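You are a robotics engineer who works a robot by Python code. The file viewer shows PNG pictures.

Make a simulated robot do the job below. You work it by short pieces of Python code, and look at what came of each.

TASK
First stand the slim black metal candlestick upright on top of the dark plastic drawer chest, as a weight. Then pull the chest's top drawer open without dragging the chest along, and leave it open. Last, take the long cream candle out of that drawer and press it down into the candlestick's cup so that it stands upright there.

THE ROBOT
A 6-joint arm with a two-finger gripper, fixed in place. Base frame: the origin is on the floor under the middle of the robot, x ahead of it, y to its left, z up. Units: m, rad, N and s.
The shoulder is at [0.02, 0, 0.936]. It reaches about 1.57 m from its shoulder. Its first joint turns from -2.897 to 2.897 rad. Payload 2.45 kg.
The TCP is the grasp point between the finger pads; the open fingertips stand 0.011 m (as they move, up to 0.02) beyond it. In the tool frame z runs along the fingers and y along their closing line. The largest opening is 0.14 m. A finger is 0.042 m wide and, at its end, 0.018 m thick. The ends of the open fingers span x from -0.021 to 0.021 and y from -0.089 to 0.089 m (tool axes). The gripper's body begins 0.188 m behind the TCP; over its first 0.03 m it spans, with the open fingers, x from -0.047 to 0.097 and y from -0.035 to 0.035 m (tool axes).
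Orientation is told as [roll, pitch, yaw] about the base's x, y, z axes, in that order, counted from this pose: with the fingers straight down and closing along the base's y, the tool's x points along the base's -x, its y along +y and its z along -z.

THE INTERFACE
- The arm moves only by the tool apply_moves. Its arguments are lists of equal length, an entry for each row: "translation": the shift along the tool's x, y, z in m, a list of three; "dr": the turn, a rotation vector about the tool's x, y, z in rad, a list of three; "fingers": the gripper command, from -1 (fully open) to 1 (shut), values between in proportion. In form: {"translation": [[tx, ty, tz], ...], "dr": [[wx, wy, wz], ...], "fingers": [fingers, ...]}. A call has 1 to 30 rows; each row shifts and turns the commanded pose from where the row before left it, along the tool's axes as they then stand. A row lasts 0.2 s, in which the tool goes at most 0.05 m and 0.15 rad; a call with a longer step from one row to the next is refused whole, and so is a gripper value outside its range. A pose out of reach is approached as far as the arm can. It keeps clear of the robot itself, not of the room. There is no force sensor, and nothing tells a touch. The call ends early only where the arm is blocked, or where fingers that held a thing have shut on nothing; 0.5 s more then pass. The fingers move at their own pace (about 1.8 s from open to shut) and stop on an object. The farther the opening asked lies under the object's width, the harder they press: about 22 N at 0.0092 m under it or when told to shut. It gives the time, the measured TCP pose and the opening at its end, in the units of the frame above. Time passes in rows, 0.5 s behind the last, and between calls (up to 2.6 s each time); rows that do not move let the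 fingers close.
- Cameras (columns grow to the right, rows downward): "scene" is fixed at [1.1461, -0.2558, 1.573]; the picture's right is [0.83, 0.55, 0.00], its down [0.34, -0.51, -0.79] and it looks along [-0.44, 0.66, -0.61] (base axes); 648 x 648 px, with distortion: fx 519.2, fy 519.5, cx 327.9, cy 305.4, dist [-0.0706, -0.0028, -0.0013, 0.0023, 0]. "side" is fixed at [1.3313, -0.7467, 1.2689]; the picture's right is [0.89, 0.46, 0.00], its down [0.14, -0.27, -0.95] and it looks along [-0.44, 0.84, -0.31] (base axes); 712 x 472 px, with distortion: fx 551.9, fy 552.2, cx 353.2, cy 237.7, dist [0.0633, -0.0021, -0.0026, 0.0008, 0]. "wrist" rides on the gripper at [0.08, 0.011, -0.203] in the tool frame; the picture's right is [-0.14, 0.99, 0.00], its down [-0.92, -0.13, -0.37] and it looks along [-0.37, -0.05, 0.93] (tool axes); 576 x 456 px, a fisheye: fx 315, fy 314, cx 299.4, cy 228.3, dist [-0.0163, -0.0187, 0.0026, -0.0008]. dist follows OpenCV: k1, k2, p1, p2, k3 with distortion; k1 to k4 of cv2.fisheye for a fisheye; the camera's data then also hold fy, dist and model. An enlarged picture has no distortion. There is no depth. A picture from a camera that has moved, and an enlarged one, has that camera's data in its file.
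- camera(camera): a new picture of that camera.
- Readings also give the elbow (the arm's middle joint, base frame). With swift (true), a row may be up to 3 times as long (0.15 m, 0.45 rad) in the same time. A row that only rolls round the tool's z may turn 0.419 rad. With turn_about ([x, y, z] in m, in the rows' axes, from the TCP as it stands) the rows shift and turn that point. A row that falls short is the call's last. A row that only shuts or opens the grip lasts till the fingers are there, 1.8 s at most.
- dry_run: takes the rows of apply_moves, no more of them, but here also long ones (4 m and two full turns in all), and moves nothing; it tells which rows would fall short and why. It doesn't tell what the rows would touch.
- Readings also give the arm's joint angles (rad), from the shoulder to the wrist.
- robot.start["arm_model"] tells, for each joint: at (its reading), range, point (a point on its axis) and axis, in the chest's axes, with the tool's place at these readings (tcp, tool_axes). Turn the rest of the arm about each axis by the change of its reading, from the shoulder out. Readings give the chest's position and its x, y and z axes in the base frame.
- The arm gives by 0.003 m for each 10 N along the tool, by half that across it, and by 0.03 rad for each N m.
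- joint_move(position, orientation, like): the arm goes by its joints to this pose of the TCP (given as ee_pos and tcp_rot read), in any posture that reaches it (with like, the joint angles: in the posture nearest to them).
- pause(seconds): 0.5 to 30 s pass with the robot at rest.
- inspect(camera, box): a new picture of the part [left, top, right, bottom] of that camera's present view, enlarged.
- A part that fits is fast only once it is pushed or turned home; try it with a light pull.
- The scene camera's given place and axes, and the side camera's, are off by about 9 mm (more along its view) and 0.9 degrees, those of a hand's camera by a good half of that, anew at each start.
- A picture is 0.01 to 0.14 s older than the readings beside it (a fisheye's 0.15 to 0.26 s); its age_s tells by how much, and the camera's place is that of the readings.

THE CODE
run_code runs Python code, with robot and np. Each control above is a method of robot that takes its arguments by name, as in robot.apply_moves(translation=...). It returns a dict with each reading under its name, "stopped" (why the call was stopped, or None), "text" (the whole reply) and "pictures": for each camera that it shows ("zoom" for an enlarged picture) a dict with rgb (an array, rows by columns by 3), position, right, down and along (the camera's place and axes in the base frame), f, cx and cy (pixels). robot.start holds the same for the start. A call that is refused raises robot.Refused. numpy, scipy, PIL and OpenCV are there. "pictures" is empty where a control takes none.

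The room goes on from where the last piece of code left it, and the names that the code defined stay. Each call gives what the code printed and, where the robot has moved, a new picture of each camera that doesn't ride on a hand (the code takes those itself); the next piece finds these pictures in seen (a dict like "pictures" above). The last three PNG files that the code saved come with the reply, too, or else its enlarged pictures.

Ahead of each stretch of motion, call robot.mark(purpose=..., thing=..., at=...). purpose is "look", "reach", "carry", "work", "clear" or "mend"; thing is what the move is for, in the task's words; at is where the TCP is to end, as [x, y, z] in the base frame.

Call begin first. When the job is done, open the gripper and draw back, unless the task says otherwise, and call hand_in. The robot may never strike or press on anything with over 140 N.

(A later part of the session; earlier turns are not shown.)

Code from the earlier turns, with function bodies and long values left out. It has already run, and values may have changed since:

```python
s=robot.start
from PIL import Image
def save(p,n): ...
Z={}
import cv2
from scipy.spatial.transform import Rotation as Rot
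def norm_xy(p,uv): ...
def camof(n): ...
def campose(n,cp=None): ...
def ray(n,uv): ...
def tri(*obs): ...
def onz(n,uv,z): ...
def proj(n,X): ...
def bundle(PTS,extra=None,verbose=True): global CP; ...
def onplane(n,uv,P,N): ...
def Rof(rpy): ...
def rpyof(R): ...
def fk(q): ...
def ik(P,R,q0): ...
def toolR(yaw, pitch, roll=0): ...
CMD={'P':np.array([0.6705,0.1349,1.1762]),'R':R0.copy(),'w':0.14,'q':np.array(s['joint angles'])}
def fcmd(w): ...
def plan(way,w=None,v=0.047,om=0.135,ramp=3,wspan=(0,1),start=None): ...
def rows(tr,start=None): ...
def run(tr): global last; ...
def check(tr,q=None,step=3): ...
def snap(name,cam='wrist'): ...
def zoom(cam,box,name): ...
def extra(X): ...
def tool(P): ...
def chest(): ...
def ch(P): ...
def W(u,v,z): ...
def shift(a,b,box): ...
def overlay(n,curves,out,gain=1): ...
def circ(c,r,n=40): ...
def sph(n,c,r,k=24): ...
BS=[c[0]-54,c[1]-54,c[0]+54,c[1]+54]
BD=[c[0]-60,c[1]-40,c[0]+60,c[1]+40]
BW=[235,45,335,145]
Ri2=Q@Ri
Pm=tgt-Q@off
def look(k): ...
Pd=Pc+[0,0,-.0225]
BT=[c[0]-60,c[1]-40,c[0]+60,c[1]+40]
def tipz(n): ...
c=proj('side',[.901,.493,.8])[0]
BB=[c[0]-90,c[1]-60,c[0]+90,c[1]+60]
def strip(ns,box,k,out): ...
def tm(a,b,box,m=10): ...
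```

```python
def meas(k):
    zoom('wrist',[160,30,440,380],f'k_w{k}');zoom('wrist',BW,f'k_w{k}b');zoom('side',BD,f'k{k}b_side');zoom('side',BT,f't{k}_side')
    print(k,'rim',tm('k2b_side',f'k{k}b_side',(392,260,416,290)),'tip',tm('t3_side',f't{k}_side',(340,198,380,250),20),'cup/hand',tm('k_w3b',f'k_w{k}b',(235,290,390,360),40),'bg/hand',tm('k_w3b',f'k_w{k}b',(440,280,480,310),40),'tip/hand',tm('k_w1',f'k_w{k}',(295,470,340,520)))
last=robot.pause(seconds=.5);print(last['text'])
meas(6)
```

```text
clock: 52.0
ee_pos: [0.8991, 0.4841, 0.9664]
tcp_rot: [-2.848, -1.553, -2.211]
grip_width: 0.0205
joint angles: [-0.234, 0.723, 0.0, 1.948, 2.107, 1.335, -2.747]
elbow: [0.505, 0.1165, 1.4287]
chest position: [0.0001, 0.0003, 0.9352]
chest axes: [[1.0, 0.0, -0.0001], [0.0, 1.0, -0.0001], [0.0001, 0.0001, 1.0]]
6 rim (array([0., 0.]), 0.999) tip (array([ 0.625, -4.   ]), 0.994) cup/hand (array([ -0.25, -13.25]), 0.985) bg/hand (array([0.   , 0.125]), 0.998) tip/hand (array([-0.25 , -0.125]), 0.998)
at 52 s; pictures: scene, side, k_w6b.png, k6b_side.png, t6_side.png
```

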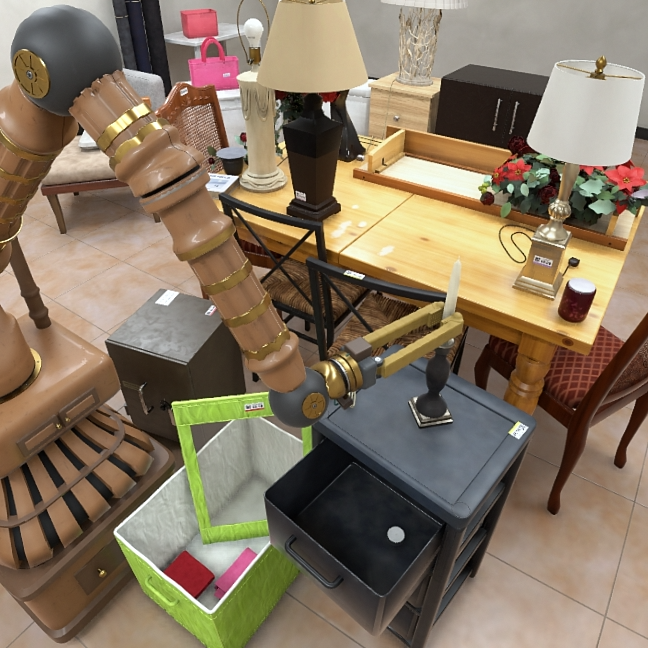

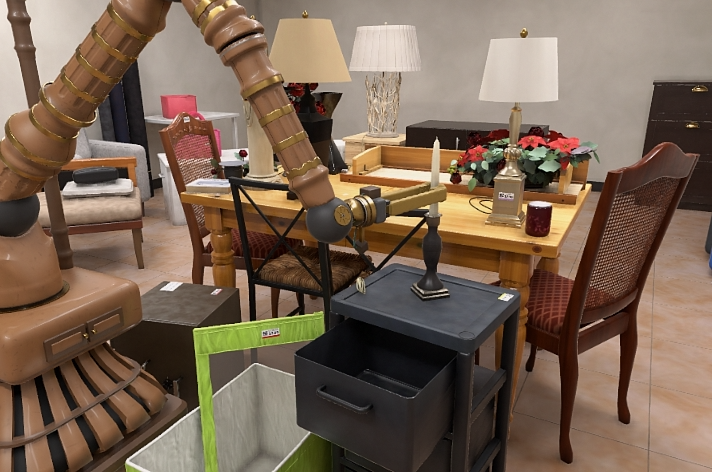

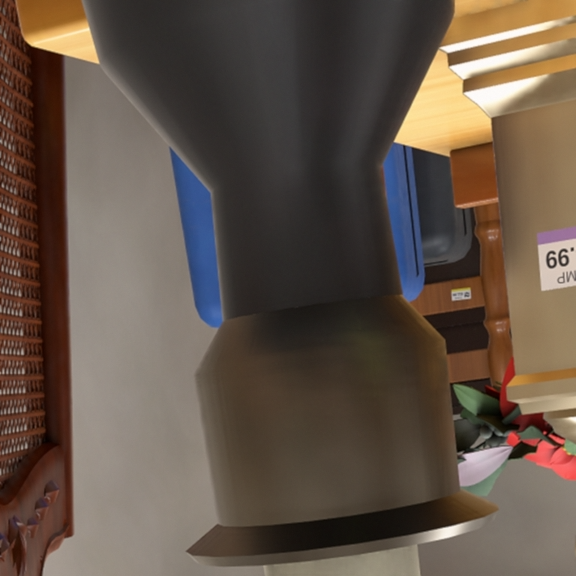

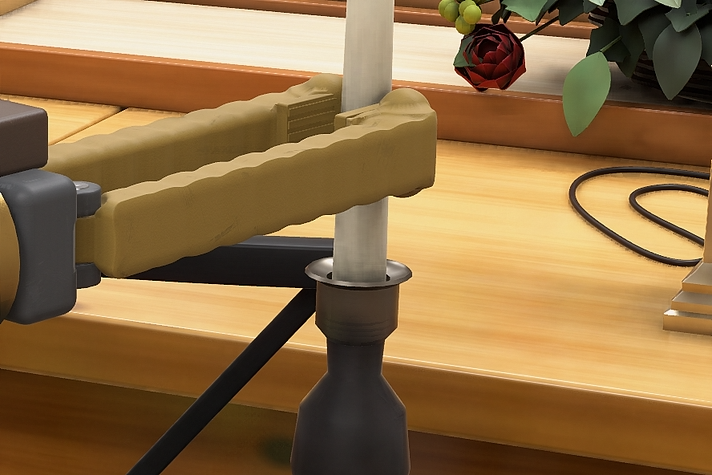

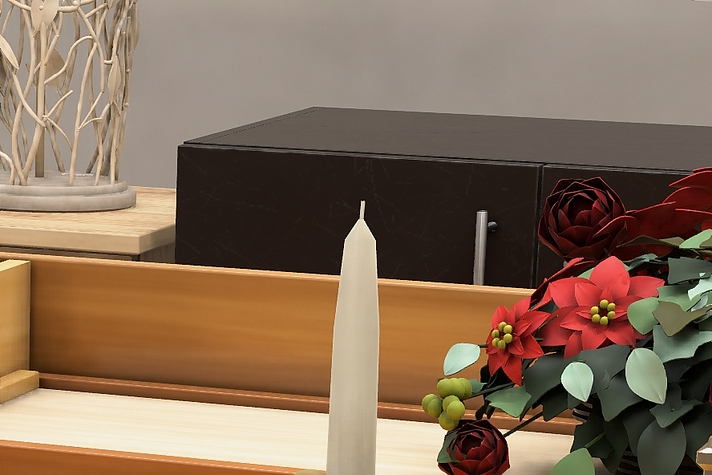

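```python
robot.mark(purpose='work',thing='long cream candle',at=(Pd+[0,0,.03]).tolist())
run(plan([(Pd+[0,0,.008],Ri2)],v=.003,ramp=1)+[(Pd+[0,0,.008],Ri2,0.)])
def meas(k):
    zoom('wrist',[160,30,440,380],f'k_w{k}');zoom('wrist',BW,f'k_w{k}b');zoom('side',BD,f'k{k}b_side');zoom('side',BT,f't{k}_side')
    print(k,'cmd',(CMD['P']-Pd)[2].round(4),'rim',tm('k2b_side',f'k{k}b_side',(392,260,416,290),20),'tip',tm('t3_side',f't{k}_side',(340,198,380,250),30),'cup/hand',tm('k_w3b',f'k_w{k}b',(235,290,390,360),60),'bg/hand',tm('k_w3b',f'k_w{k}b',(440,280,480,310),40),'tip/hand',tm('k_w1',f'k_w{k}',(295,470,340,520),20))
meas(7)
```

```text
t 52.9 pos [0.8992, 0.485, 0.969] err [ 0.0002  0.0007 -0.0012] rot err [-0.0048  0.001   0.0034] w 0.0205 q [-0.236, 0.719, 0.0, 1.948, 2.107, 1.333, -2.744] None
7 cmd 0.008 rim (array([0., 0.]), 0.999) tip (array([  1. , -12.5]), 0.996) cup/hand (array([ -9.5  , -37.375]), 0.982) bg/hand (array([-0.5 , -1.25]), 0.997) tip/hand (array([-0.25 , -0.125]), 0.998)
at 53 s; pictures: scene, side, k_w7b.png, k7b_side.png, t7_side.png
```

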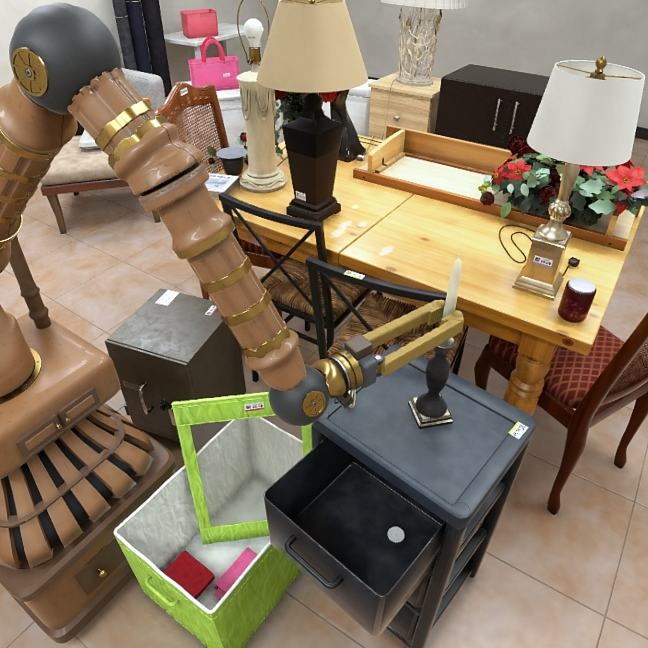

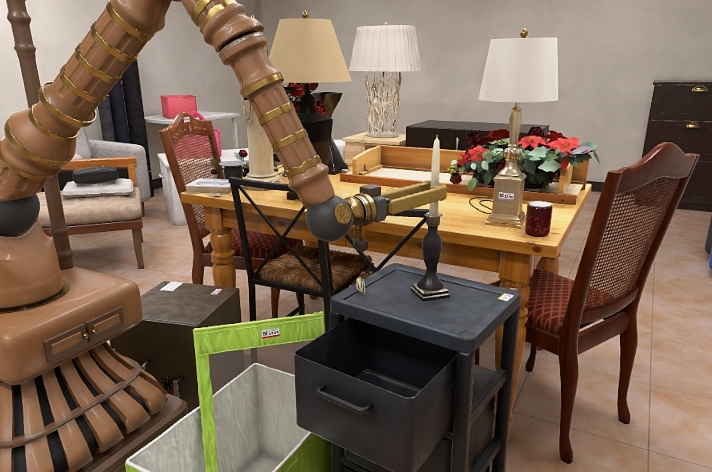

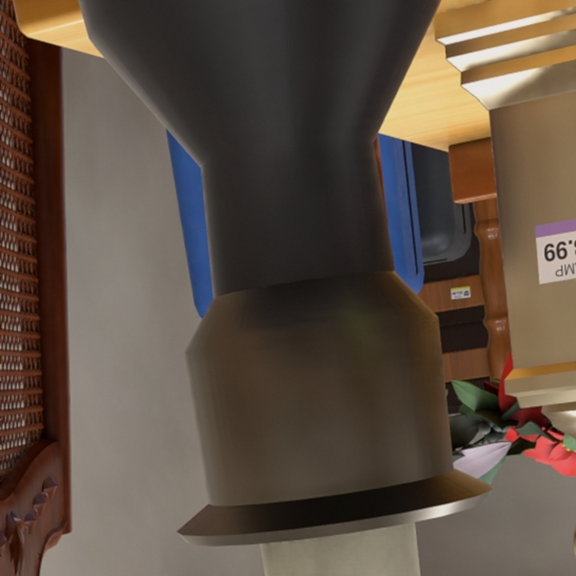

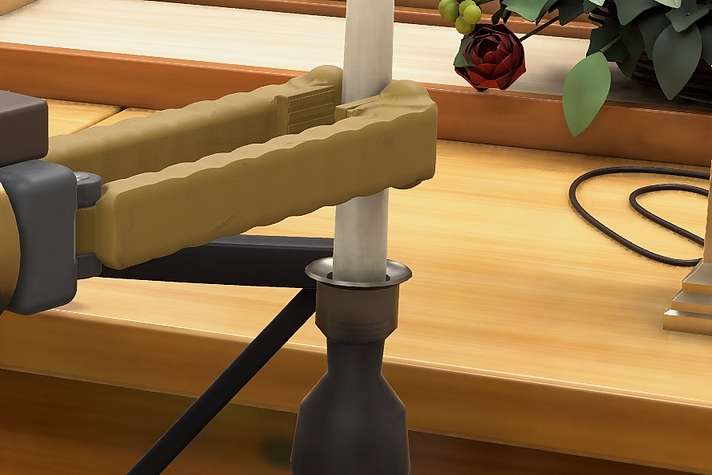

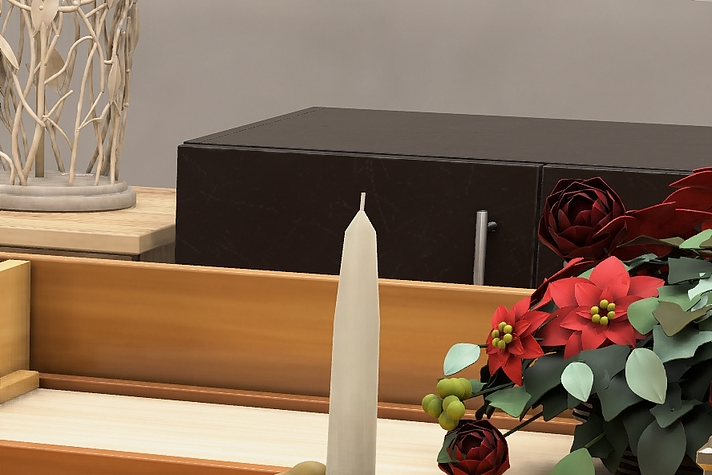

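```python
P0=Pd+[0,0,.0025]+.0005*Ri2[:,1]
def press(d): return (P0-[0,0,d],Ri2@Rot.from_rotvec([0,1.8*max(d,0),0]).as_matrix(),0.)
print(press(.01)[1][:,2],Ri2[:,2])
robot.mark(purpose='work',thing='long cream candle',at=press(.009)[0].tolist())
ds=[-.010,-.017,-.023,-.027,-.027,-.024,-.019,-.013,-.007,-.003,0,.002,.004,.006,.008,.009,.009,.009]
run([press(d) for d in ds])
meas(8)
zoom('side',BB,'b8_side');print('foot',tm('b4_side','b8_side',(280,350,435,420)),'label',tm('b4_side','b8_side',(615,378,685,420)))
save(Z['k_w8b'],'k_w8b.png')
```

```text
[0.342  0.9397 0.0029] [0.3419 0.9395 0.0209]
t 56.6 pos [0.8988, 0.4845, 0.9614] err [0.0003 0.0001 0.0057] rot err [ 0.0117 -0.0091  0.0005] w 0.0205 q [-0.234, 0.73, 0.0, 1.95, 2.11, 1.34, -2.756] None
8 cmd -0.0065 rim (array([0., 0.]), 0.998) tip (array([-2.375,  0.125]), 0.995) cup/hand (array([ 3.125, 21.5  ]), 0.983) bg/hand (array([ 0.25, -0.75]), 0.996) tip/hand (array([0.5 , 2.25]), 0.998)
foot (array([0., 0.]), 0.999) label (array([0., 0.]), 1.0)
at 57 s; pictures: scene, side, t8_side.png, b8_side.png, k_w8b.png
```

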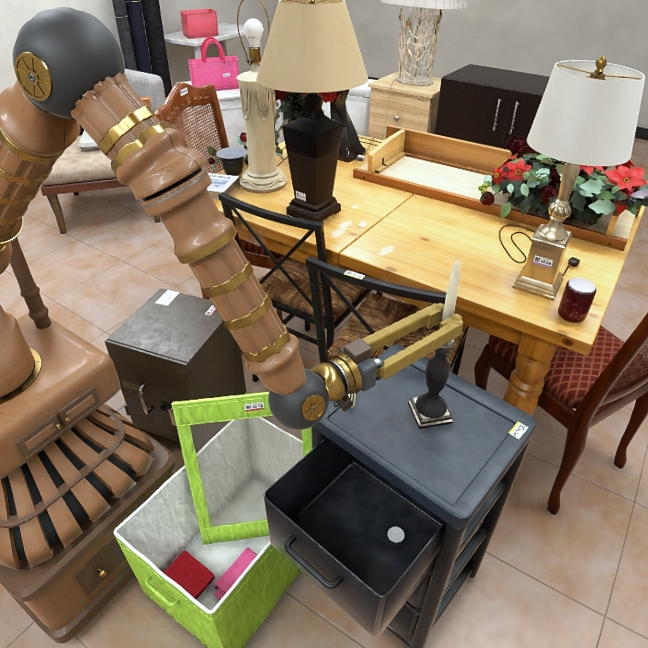

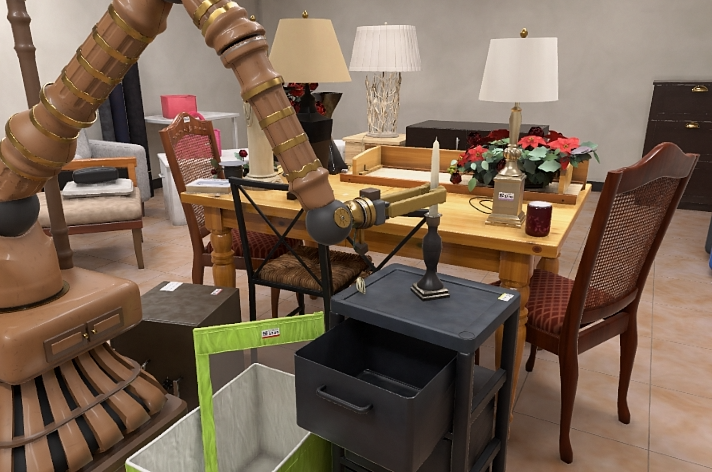

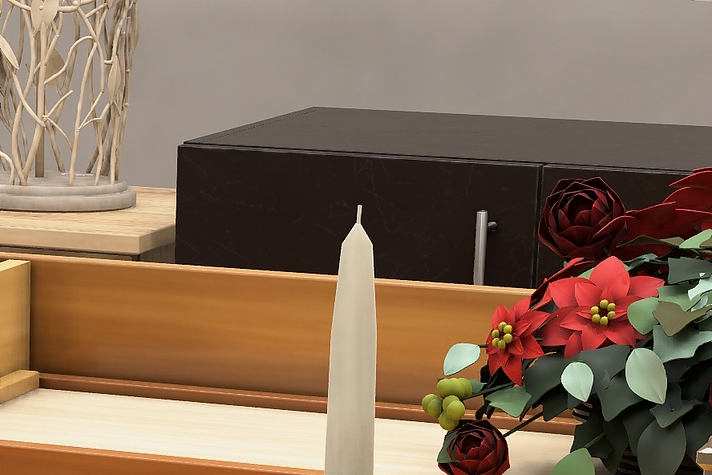

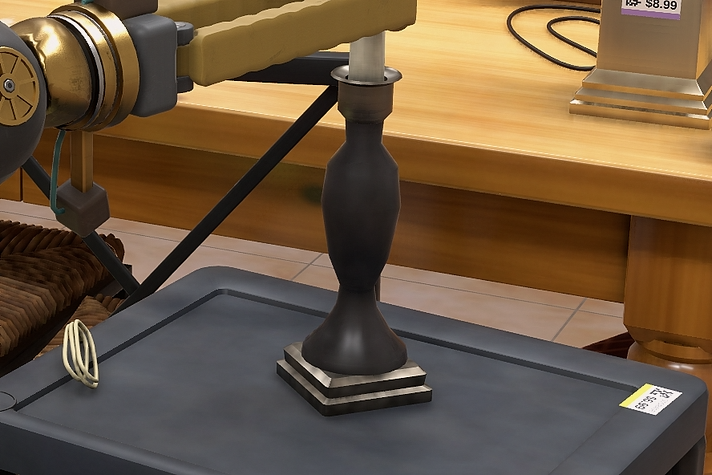

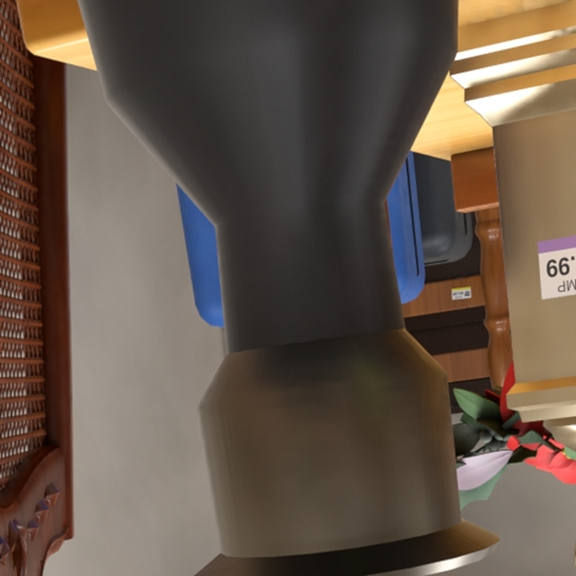

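```python
def hold(d): return (P0-[0,0,.0027+d],Ri2@Rot.from_rotvec([0,2.57*max(d,0),0]).as_matrix(),0.)
robot.mark(purpose='work',thing='long cream candle',at=hold(-.0008)[0].tolist())
run([hold(d) for d in (.004,.002,.0004,-.0008,-.0008,-.0008)])
meas(9)
```

```text
t 57.9 pos [0.8978, 0.4845, 0.9611] err [-0.0007  0.0001 -0.0017] rot err [-0.0048 -0.0006  0.0024] w 0.0205 q [-0.234, 0.728, 0.0, 1.951, 2.108, 1.339, -2.754] None
9 cmd 0.0006 rim (array([0., 0.]), 0.998) tip (array([-2.625, -0.625]), 0.994) cup/hand (array([-4.625, 21.25 ]), 0.984) bg/hand (array([-0.25 ,  1.875]), 0.996) tip/hand (array([0.125, 2.   ]), 0.998)
at 58 s; pictures: scene, side, k_w9b.png, k9b_side.png, t9_side.png
```

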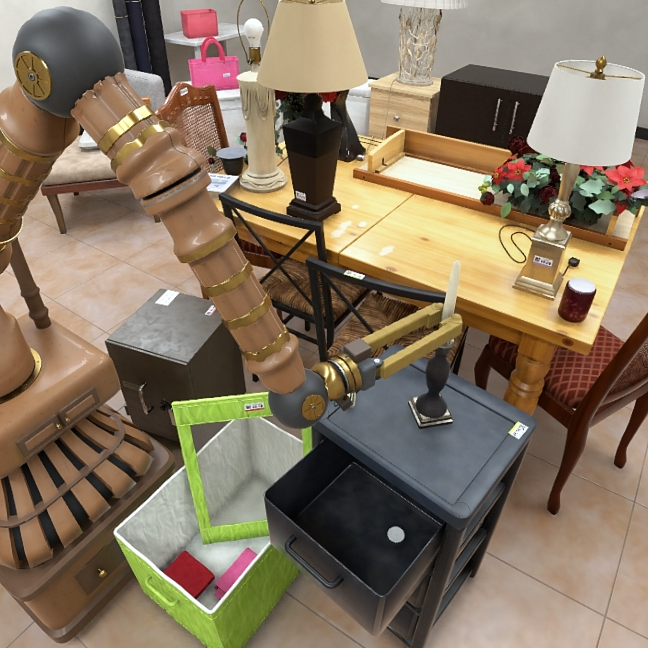

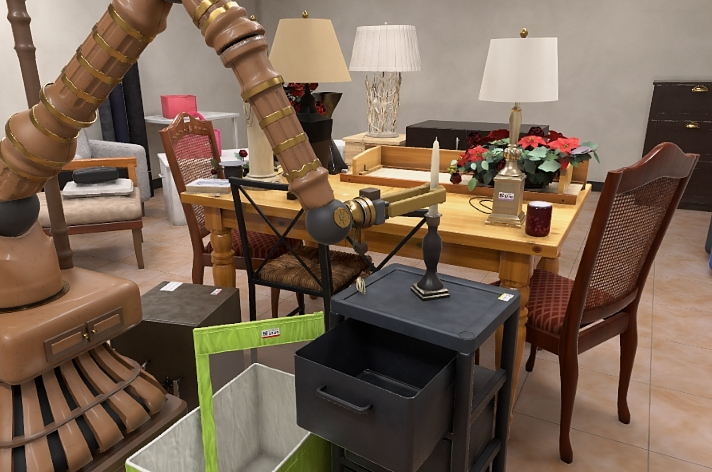

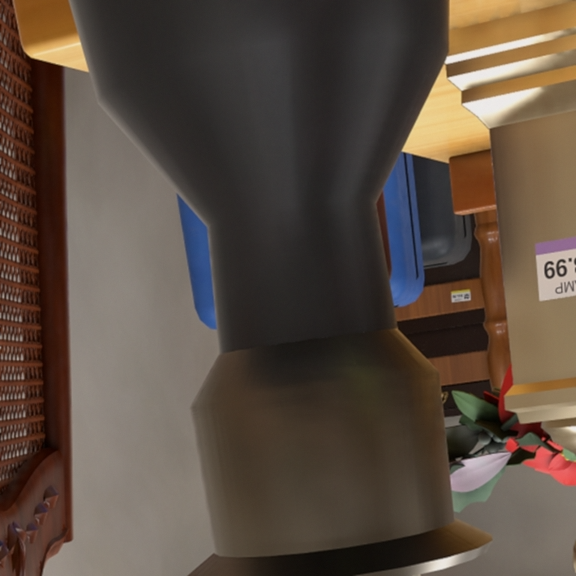

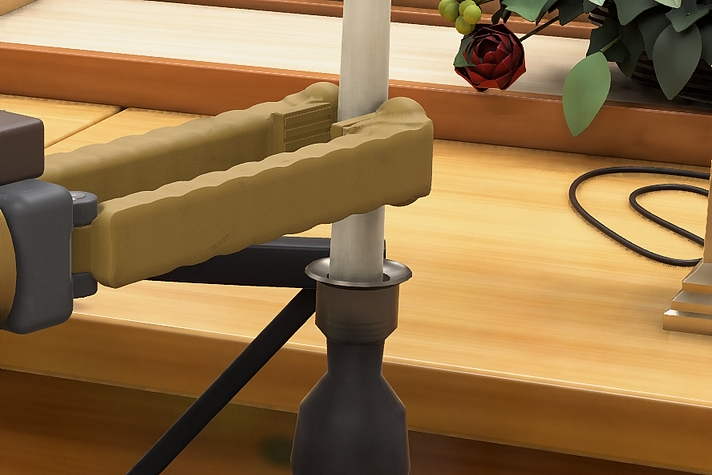

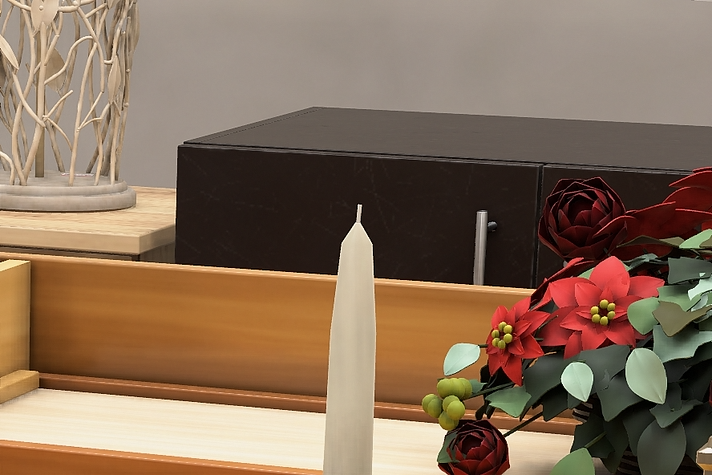

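```python
def edges(n,v0,v1,a=322,b=400):
    im=Z[n]['rgb'].astype(float)[v0:v1,a:b,2].mean(0);g=np.gradient(im)
    def pk(g,lo,hi):
        i=lo+np.argmax(g[lo:hi]);return a+i+.5*(g[i-1]-g[i+1])/(g[i-1]-2*g[i]+g[i+1])
    l,r=pk(g,4,25),pk(-g,55,76);return round((l+r)/2,2)
for k in (2,3,4,5,6,7,8,9): print(k,edges(f'k{k}b_side',273,278),edges(f'k{k}b_side',225,233),edges(f'k{k}b_side',10,30),tm('k3b_side',f'k{k}b_side',(385,90,440,200),20))
strip(['k8b_side','k9b_side'],(295,180,420,330),3,'o1.png')
```

```text
2 354.48 356.25 364.63 (array([-20., -20.]), 0.102)
3 358.71 360.88 369.37 (array([0., 0.]), 0.999)
4 358.63 362.38 368.67 (array([-0.5  ,  0.375]), 0.992)
5 358.54 360.6 369.63 (array([ 0.125, -3.25 ]), 0.973)
6 358.59 360.67 369.68 (array([ 0.125, -3.75 ]), 0.967)
7 358.68 360.77 369.7 (array([  0.375, -11.875]), 0.784)
8 357.66 361.47 367.53 (array([-1.875,  5.75 ]), 0.986)
9 355.47 359.23 366.54 (array([-3.625,  5.125]), 0.986)
at 58 s; pictures: o1.png
```

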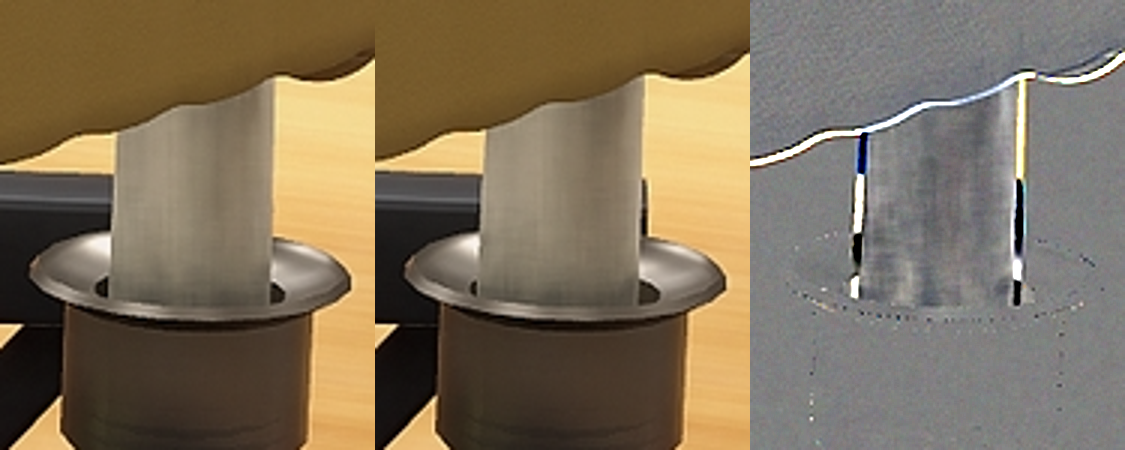

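```python
robot.mark(purpose='work',thing='long cream candle',at=hold(-.0016)[0].tolist())
run([hold(d) for d in (-.0016,-.0016,-.0016)])
meas(10)
k=10;print(k,edges(f'k{k}b_side',273,278),edges(f'k{k}b_side',225,233),edges(f'k{k}b_side',10,30),tm('k3b_side',f'k{k}b_side',(385,90,440,200),20))
```

```text
t 58.6 pos [0.8979, 0.4845, 0.9611] err [-0.0006  0.0001 -0.0025] rot err [-0.0042  0.0001 -0.0006] w 0.0205 q [-0.234, 0.728, 0.0, 1.951, 2.108, 1.339, -2.752] None
10 cmd 0.0014 rim (array([0., 0.]), 0.999) tip (array([-1.875, -0.5  ]), 0.995) cup/hand (array([-4.75, 21.5 ]), 0.984) bg/hand (array([-1.125,  2.25 ]), 0.997) tip/hand (array([0.125, 2.   ]), 0.999)
10 355.58 359.54 367.03 (array([-3.125,  5.25 ]), 0.986)
at 59 s; pictures: scene, side, k_w10b.png, k10b_side.png, t10_side.png
```

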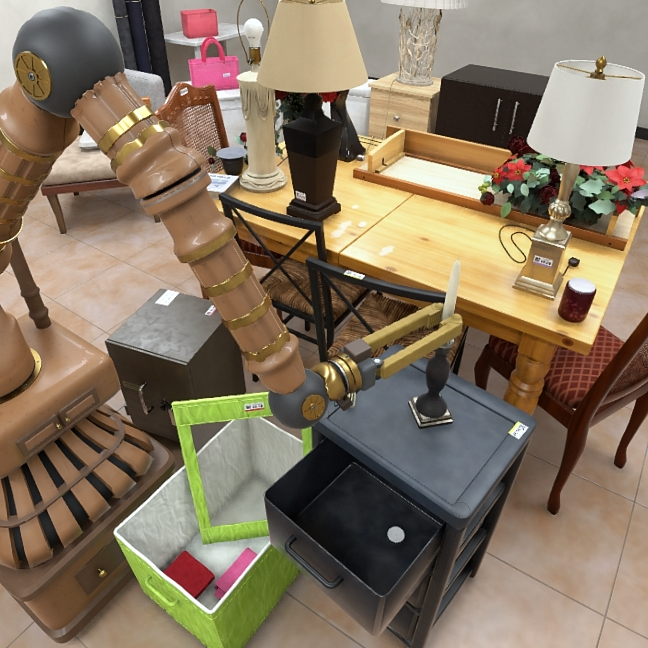

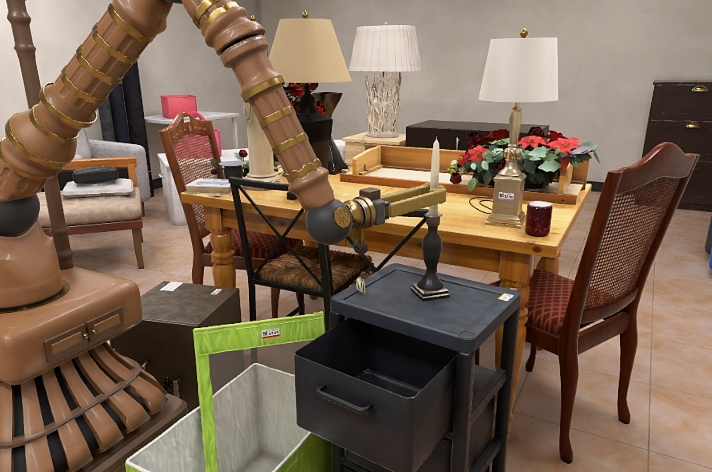

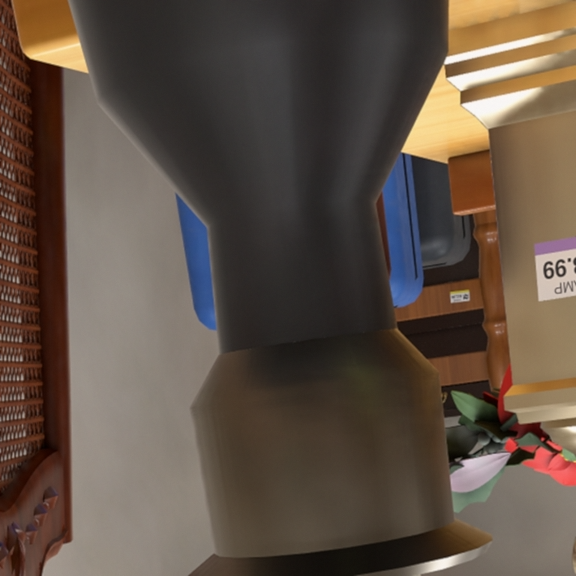

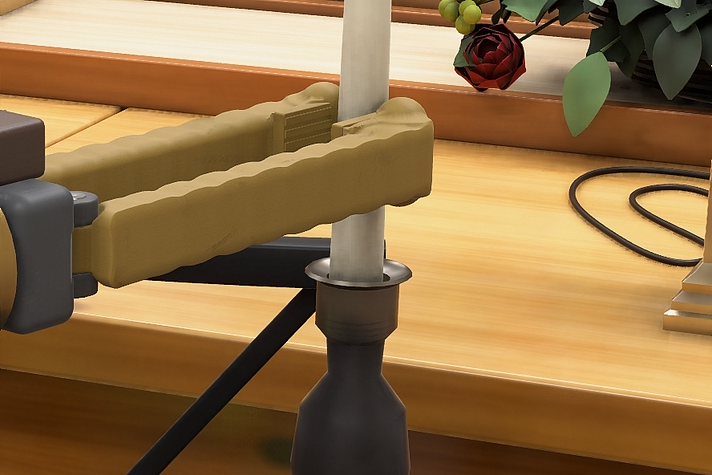

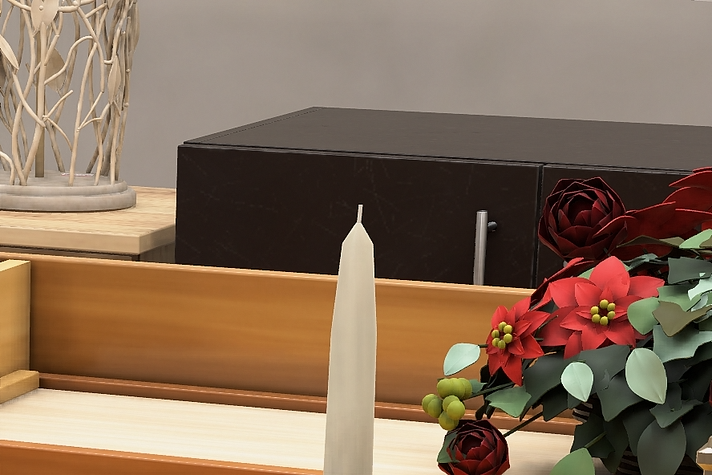

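```python
robot.mark(purpose='work',thing='long cream candle',at=hold(-.0026)[0].tolist())
run([hold(d) for d in (-.0026,-.0026,-.0026)])
meas(11)
k=11;print(k,edges(f'k{k}b_side',273,278),edges(f'k{k}b_side',225,233),edges(f'k{k}b_side',10,30),tm('k3b_side',f'k{k}b_side',(385,90,440,200),20))
```

```text
t 59.3 pos [0.8976, 0.4839, 0.9639] err [-0.0009 -0.0005 -0.0007] rot err [-0.0063  0.0007  0.0024] w 0.0205 q [-0.234, 0.724, 0.0, 1.95, 2.107, 1.335, -2.751] None
11 cmd 0.0024 rim (array([0., 0.]), 0.999) tip (array([-1.25, -4.25]), 0.995) cup/hand (array([-5.375, 15.75 ]), 0.986) bg/hand (array([-1.25,  3.75]), 0.996) tip/hand (array([0.125, 2.   ]), 0.999)
11 355.84 357.9 367.45 (array([-2.75,  1.75]), 0.99)
at 59 s; pictures: scene, side, k_w11b.png, k11b_side.png, t11_side.png
```

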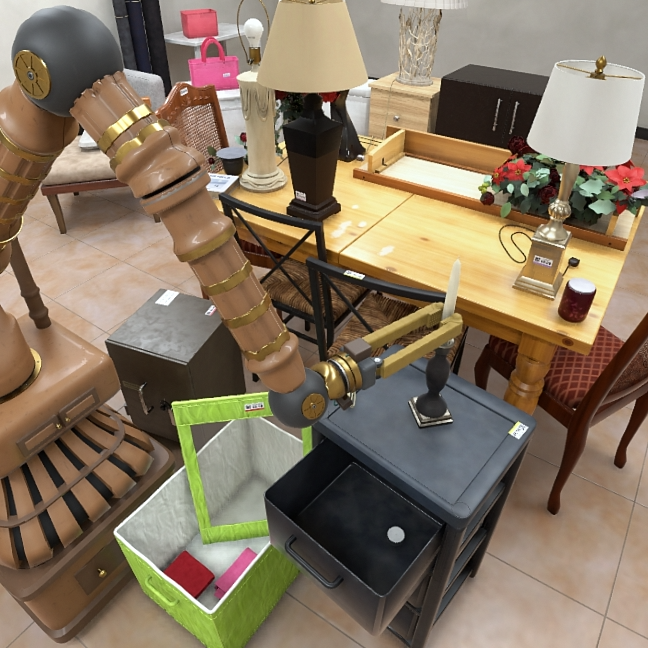

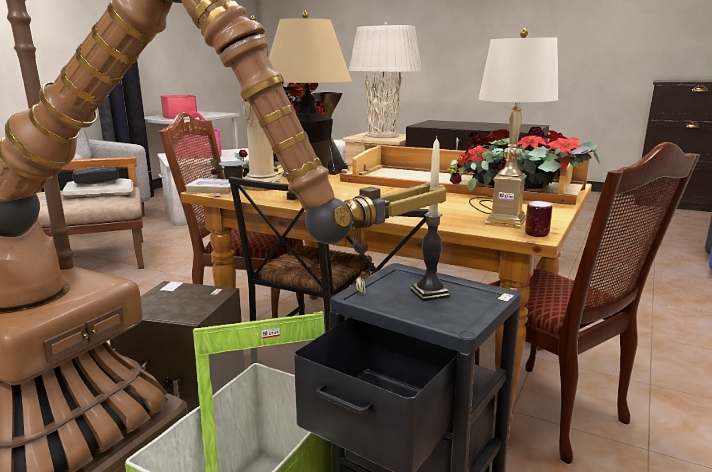

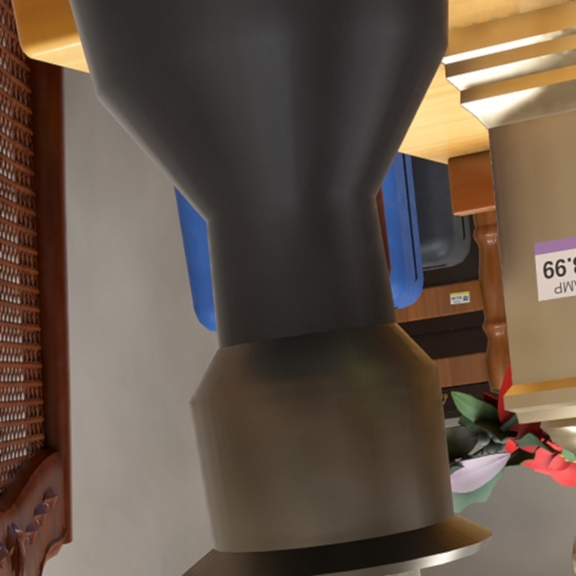

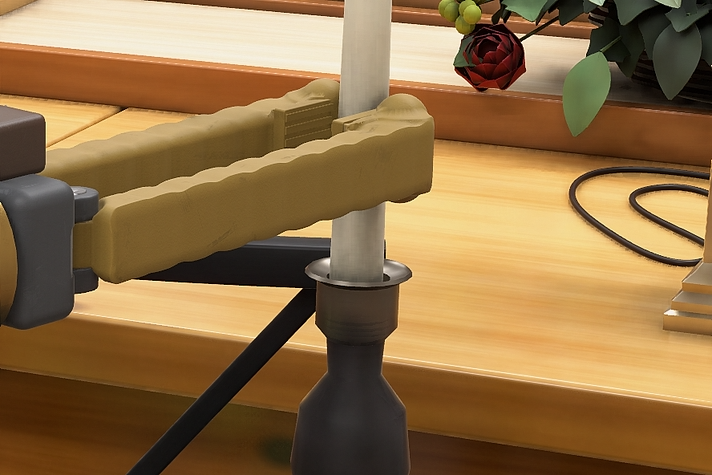

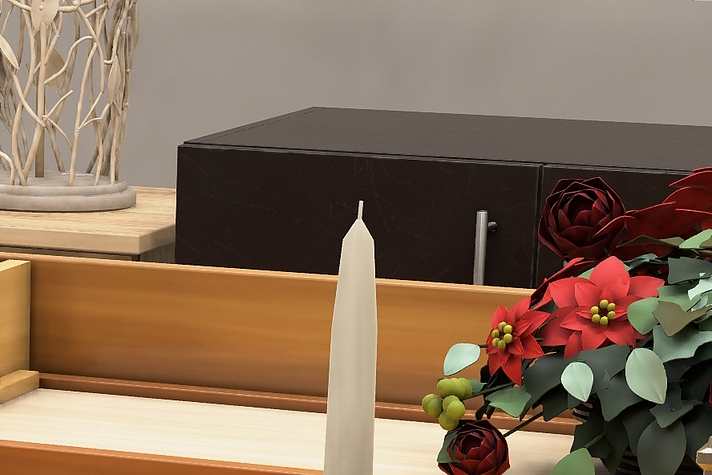

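```python
last=robot.pause(seconds=.5);print(last['text'])
meas(12)
k=12;print(k,edges(f'k{k}b_side',273,278),edges(f'k{k}b_side',225,233),edges(f'k{k}b_side',10,30),tm('k3b_side',f'k{k}b_side',(385,90,440,200),20))
im=Image.fromarray(np.clip((Z['k_scene']['rgb']/255.)**.6*255,0,255).astype(np.uint8)).crop((250,295,400,445)).resize((750,750),Image.BICUBIC);im.save('o1.png')
im=Image.fromarray(np.clip((Z['r_scene']['rgb']/255.)**.6*255,0,255).astype(np.uint8)).crop((292,60,442,210)).resize((750,750),Image.BICUBIC);im.save('o2.png')
```

```text
clock: 59.8
ee_pos: [0.8976, 0.4839, 0.9639]
tcp_rot: [-2.775, -1.554, -2.284]
grip_width: 0.0205
joint angles: [-0.234, 0.724, 0.0, 1.95, 2.107, 1.337, -2.751]
elbow: [0.5038, 0.1169, 1.4289]
chest position: [0.0001, 0.0003, 0.9352]
chest axes: [[1.0, 0.0, -0.0001], [0.0, 1.0, -0.0001], [0.0001, 0.0001, 1.0]]
12 cmd 0.0024 rim (array([0., 0.]), 0.999) tip (array([-1.125, -4.5  ]), 0.995) cup/hand (array([-5.75 ,  8.375]), 0.986) bg/hand (array([-1.  ,  3.25]), 0.996) tip/hand (array([0.125, 2.   ]), 0.999)
12 355.97 357.96 367.52 (array([-2.625,  1.5  ]), 0.989)
at 60 s; pictures: scene, side, t12_side.png, o1.png, o2.png
```

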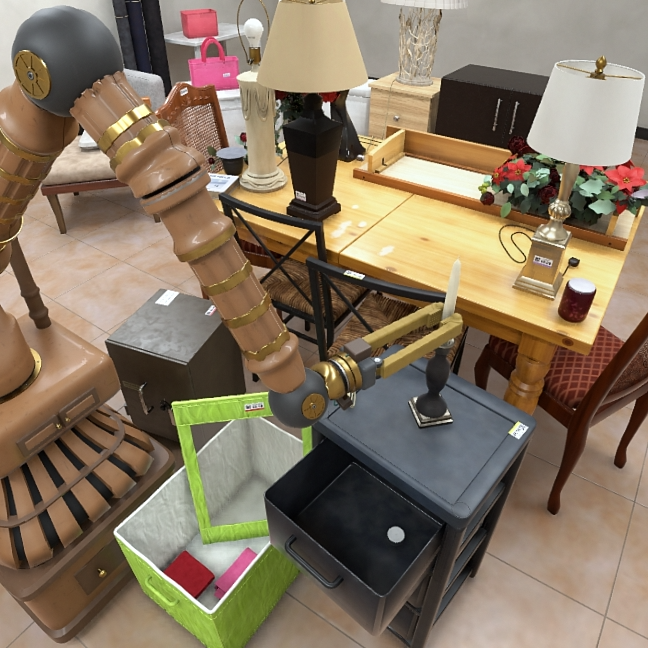

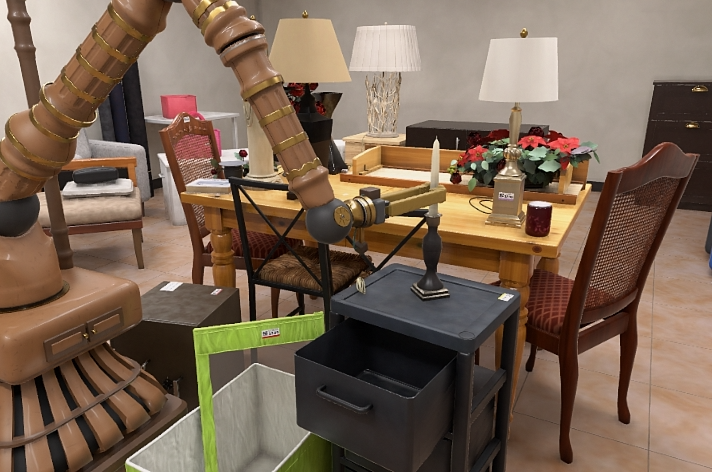

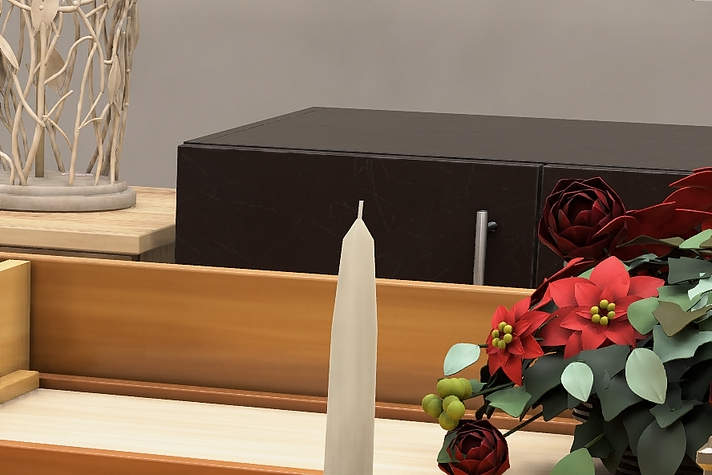

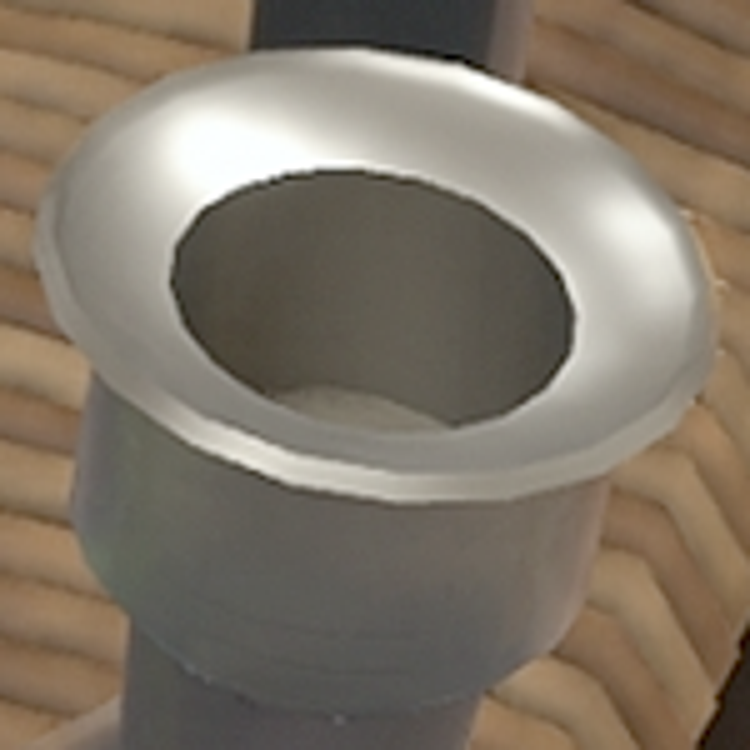

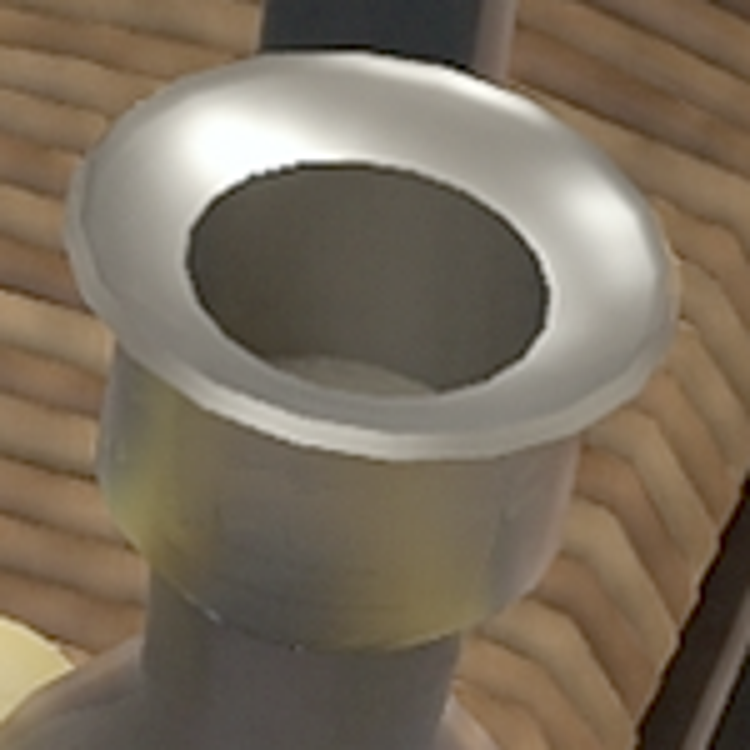

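```python
robot.mark(purpose='clear',thing='long cream candle',at=CMD['P'].tolist())
P,R=CMD['P'],CMD['R']
run([(P,R,.016),(P,R,.021),(P,R,.028),(P,R,.028),(P,R,.028)])
meas(13)
k=13;print(k,edges(f'k{k}b_side',273,278),edges(f'k{k}b_side',225,233),edges(f'k{k}b_side',10,30))
```

```text
t 61.0 pos [0.8979, 0.4841, 0.9639] err [-0.0006 -0.0003 -0.0007] rot err [-0.0062  0.0008  0.0024] w 0.0278 q [-0.234, 0.724, 0.0, 1.95, 2.107, 1.335, -2.751] None
13 cmd 0.0024 rim (array([0., 0.]), 0.999) tip (array([-0.375, -0.75 ]), 0.993) cup/hand (array([-4.75,  8.  ]), 0.985) bg/hand (array([-1.25 ,  3.875]), 0.996) tip/hand (array([-0.625,  0.625]), 0.998)
13 356.32 360.49 368.24
at 61 s; pictures: scene, side, k_w13b.png, k13b_side.png, t13_side.png
```

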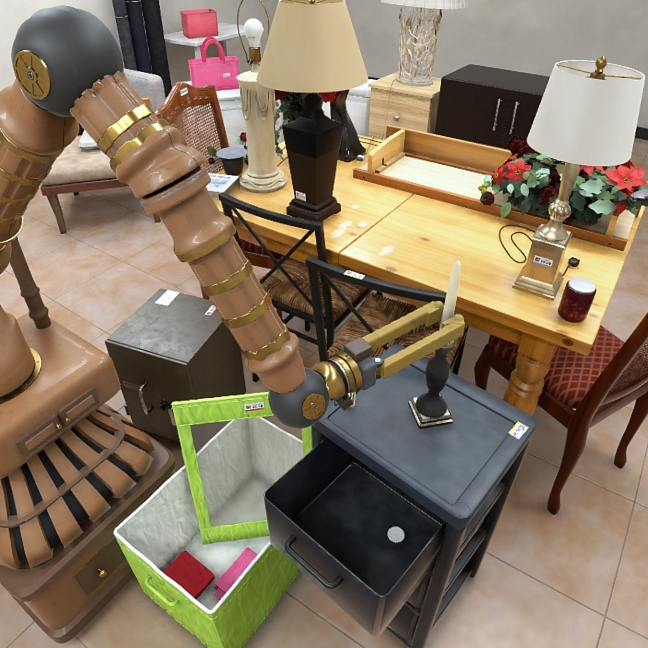

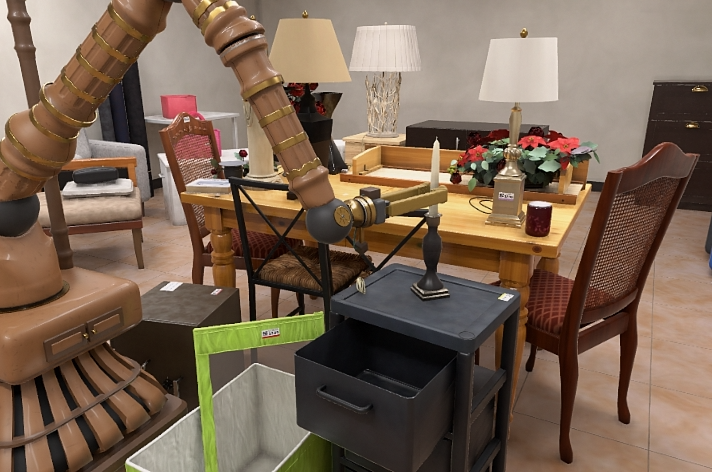

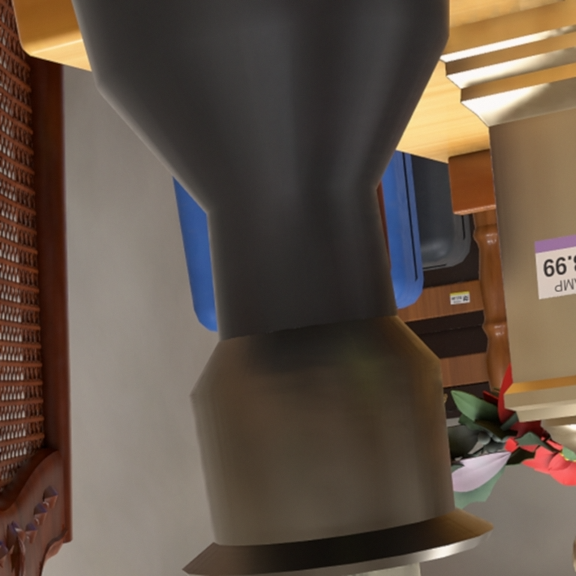

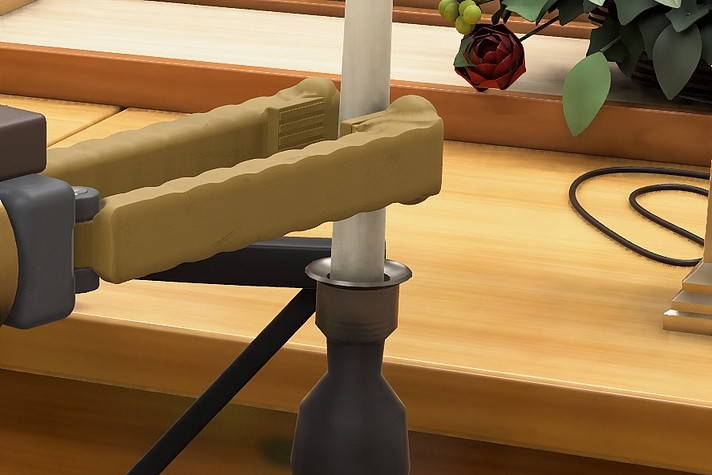

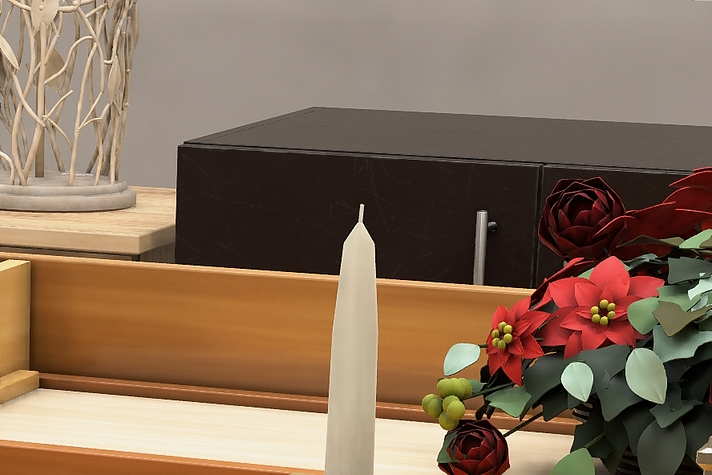

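```python
idx=[0,1,3,4,5,6]
def jac(q):
    q=np.array(q,float);p=fk(q)[0];return np.array([(fk(q+1e-5*np.eye(7)[i])[0]-p)/1e-5 for i in idx]).T
q8=np.array([-0.234,0.73,0,1.95,2.11,1.34,-2.756]);q4=np.array([-0.234,0.728,0,1.948,2.11,1.342,-2.749])
free=[([-0.234,0.724,0,1.95,2.107,1.336,-2.751],hold(-.0026)),([-0.236,0.719,0,1.948,2.107,1.333,-2.744],(Pd+[0,0,.008],Ri2)),([-0.234,0.723,0,1.948,2.107,1.335,-2.747],(Pd+[0,0,.004],Ri2)),([-0.232,0.7,0,1.951,2.101,1.325,-2.728],(Pm,Ri2))]
b=[np.array(q)-ik(c[0],c[1],q8)[0] for q,c in free];print(np.array(b));b=np.mean(b,0)
print('defl 8',(q8-ik(*press(.009)[:2],q8)[0]-b)[idx]);print('defl 4',(q4-ik(Pd-[0,0,.0025],Ri2,q8)[0]-b)[idx])
print('levers',jac(q8)[2]);print(jac(s['joint angles']))
zoom('wrist',[240,95,340,195],'m_w');zoom('scene',BS,'m_scene');zoom('side',BD,'m_side')
```

```text
[[ 0.0003 -0.0013  0.      0.0004 -0.0046 -0.0034 -0.0015]
 [-0.0021  0.0004  0.     -0.0003 -0.0027 -0.0025 -0.0015]
 [-0.0001 -0.0006  0.     -0.0006 -0.0038 -0.0032  0.0001]
 [ 0.0001  0.      0.      0.0018 -0.0032 -0.0022 -0.0017]]
defl 8 [ 0.0007  0.0005 -0.0002  0.0073  0.0158 -0.0025]
defl 4 [ 0.0004 -0.0033 -0.0013  0.0011  0.0023  0.0067]
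levers [ 0.     -0.9664 -0.4638  0.1191  0.2956 -0.    ]
[[ 0.1343  0.2356 -0.4403 -0.0615 -0.3134  0.    ]
 [-0.6498  0.0487 -0.0911  0.297  -0.0648  0.    ]
 [ 0.     -0.6635 -0.5369 -0.0001 -0.0002  0.    ]]
at 61 s; pictures: m_w.png, m_scene.png, m_side.png
```

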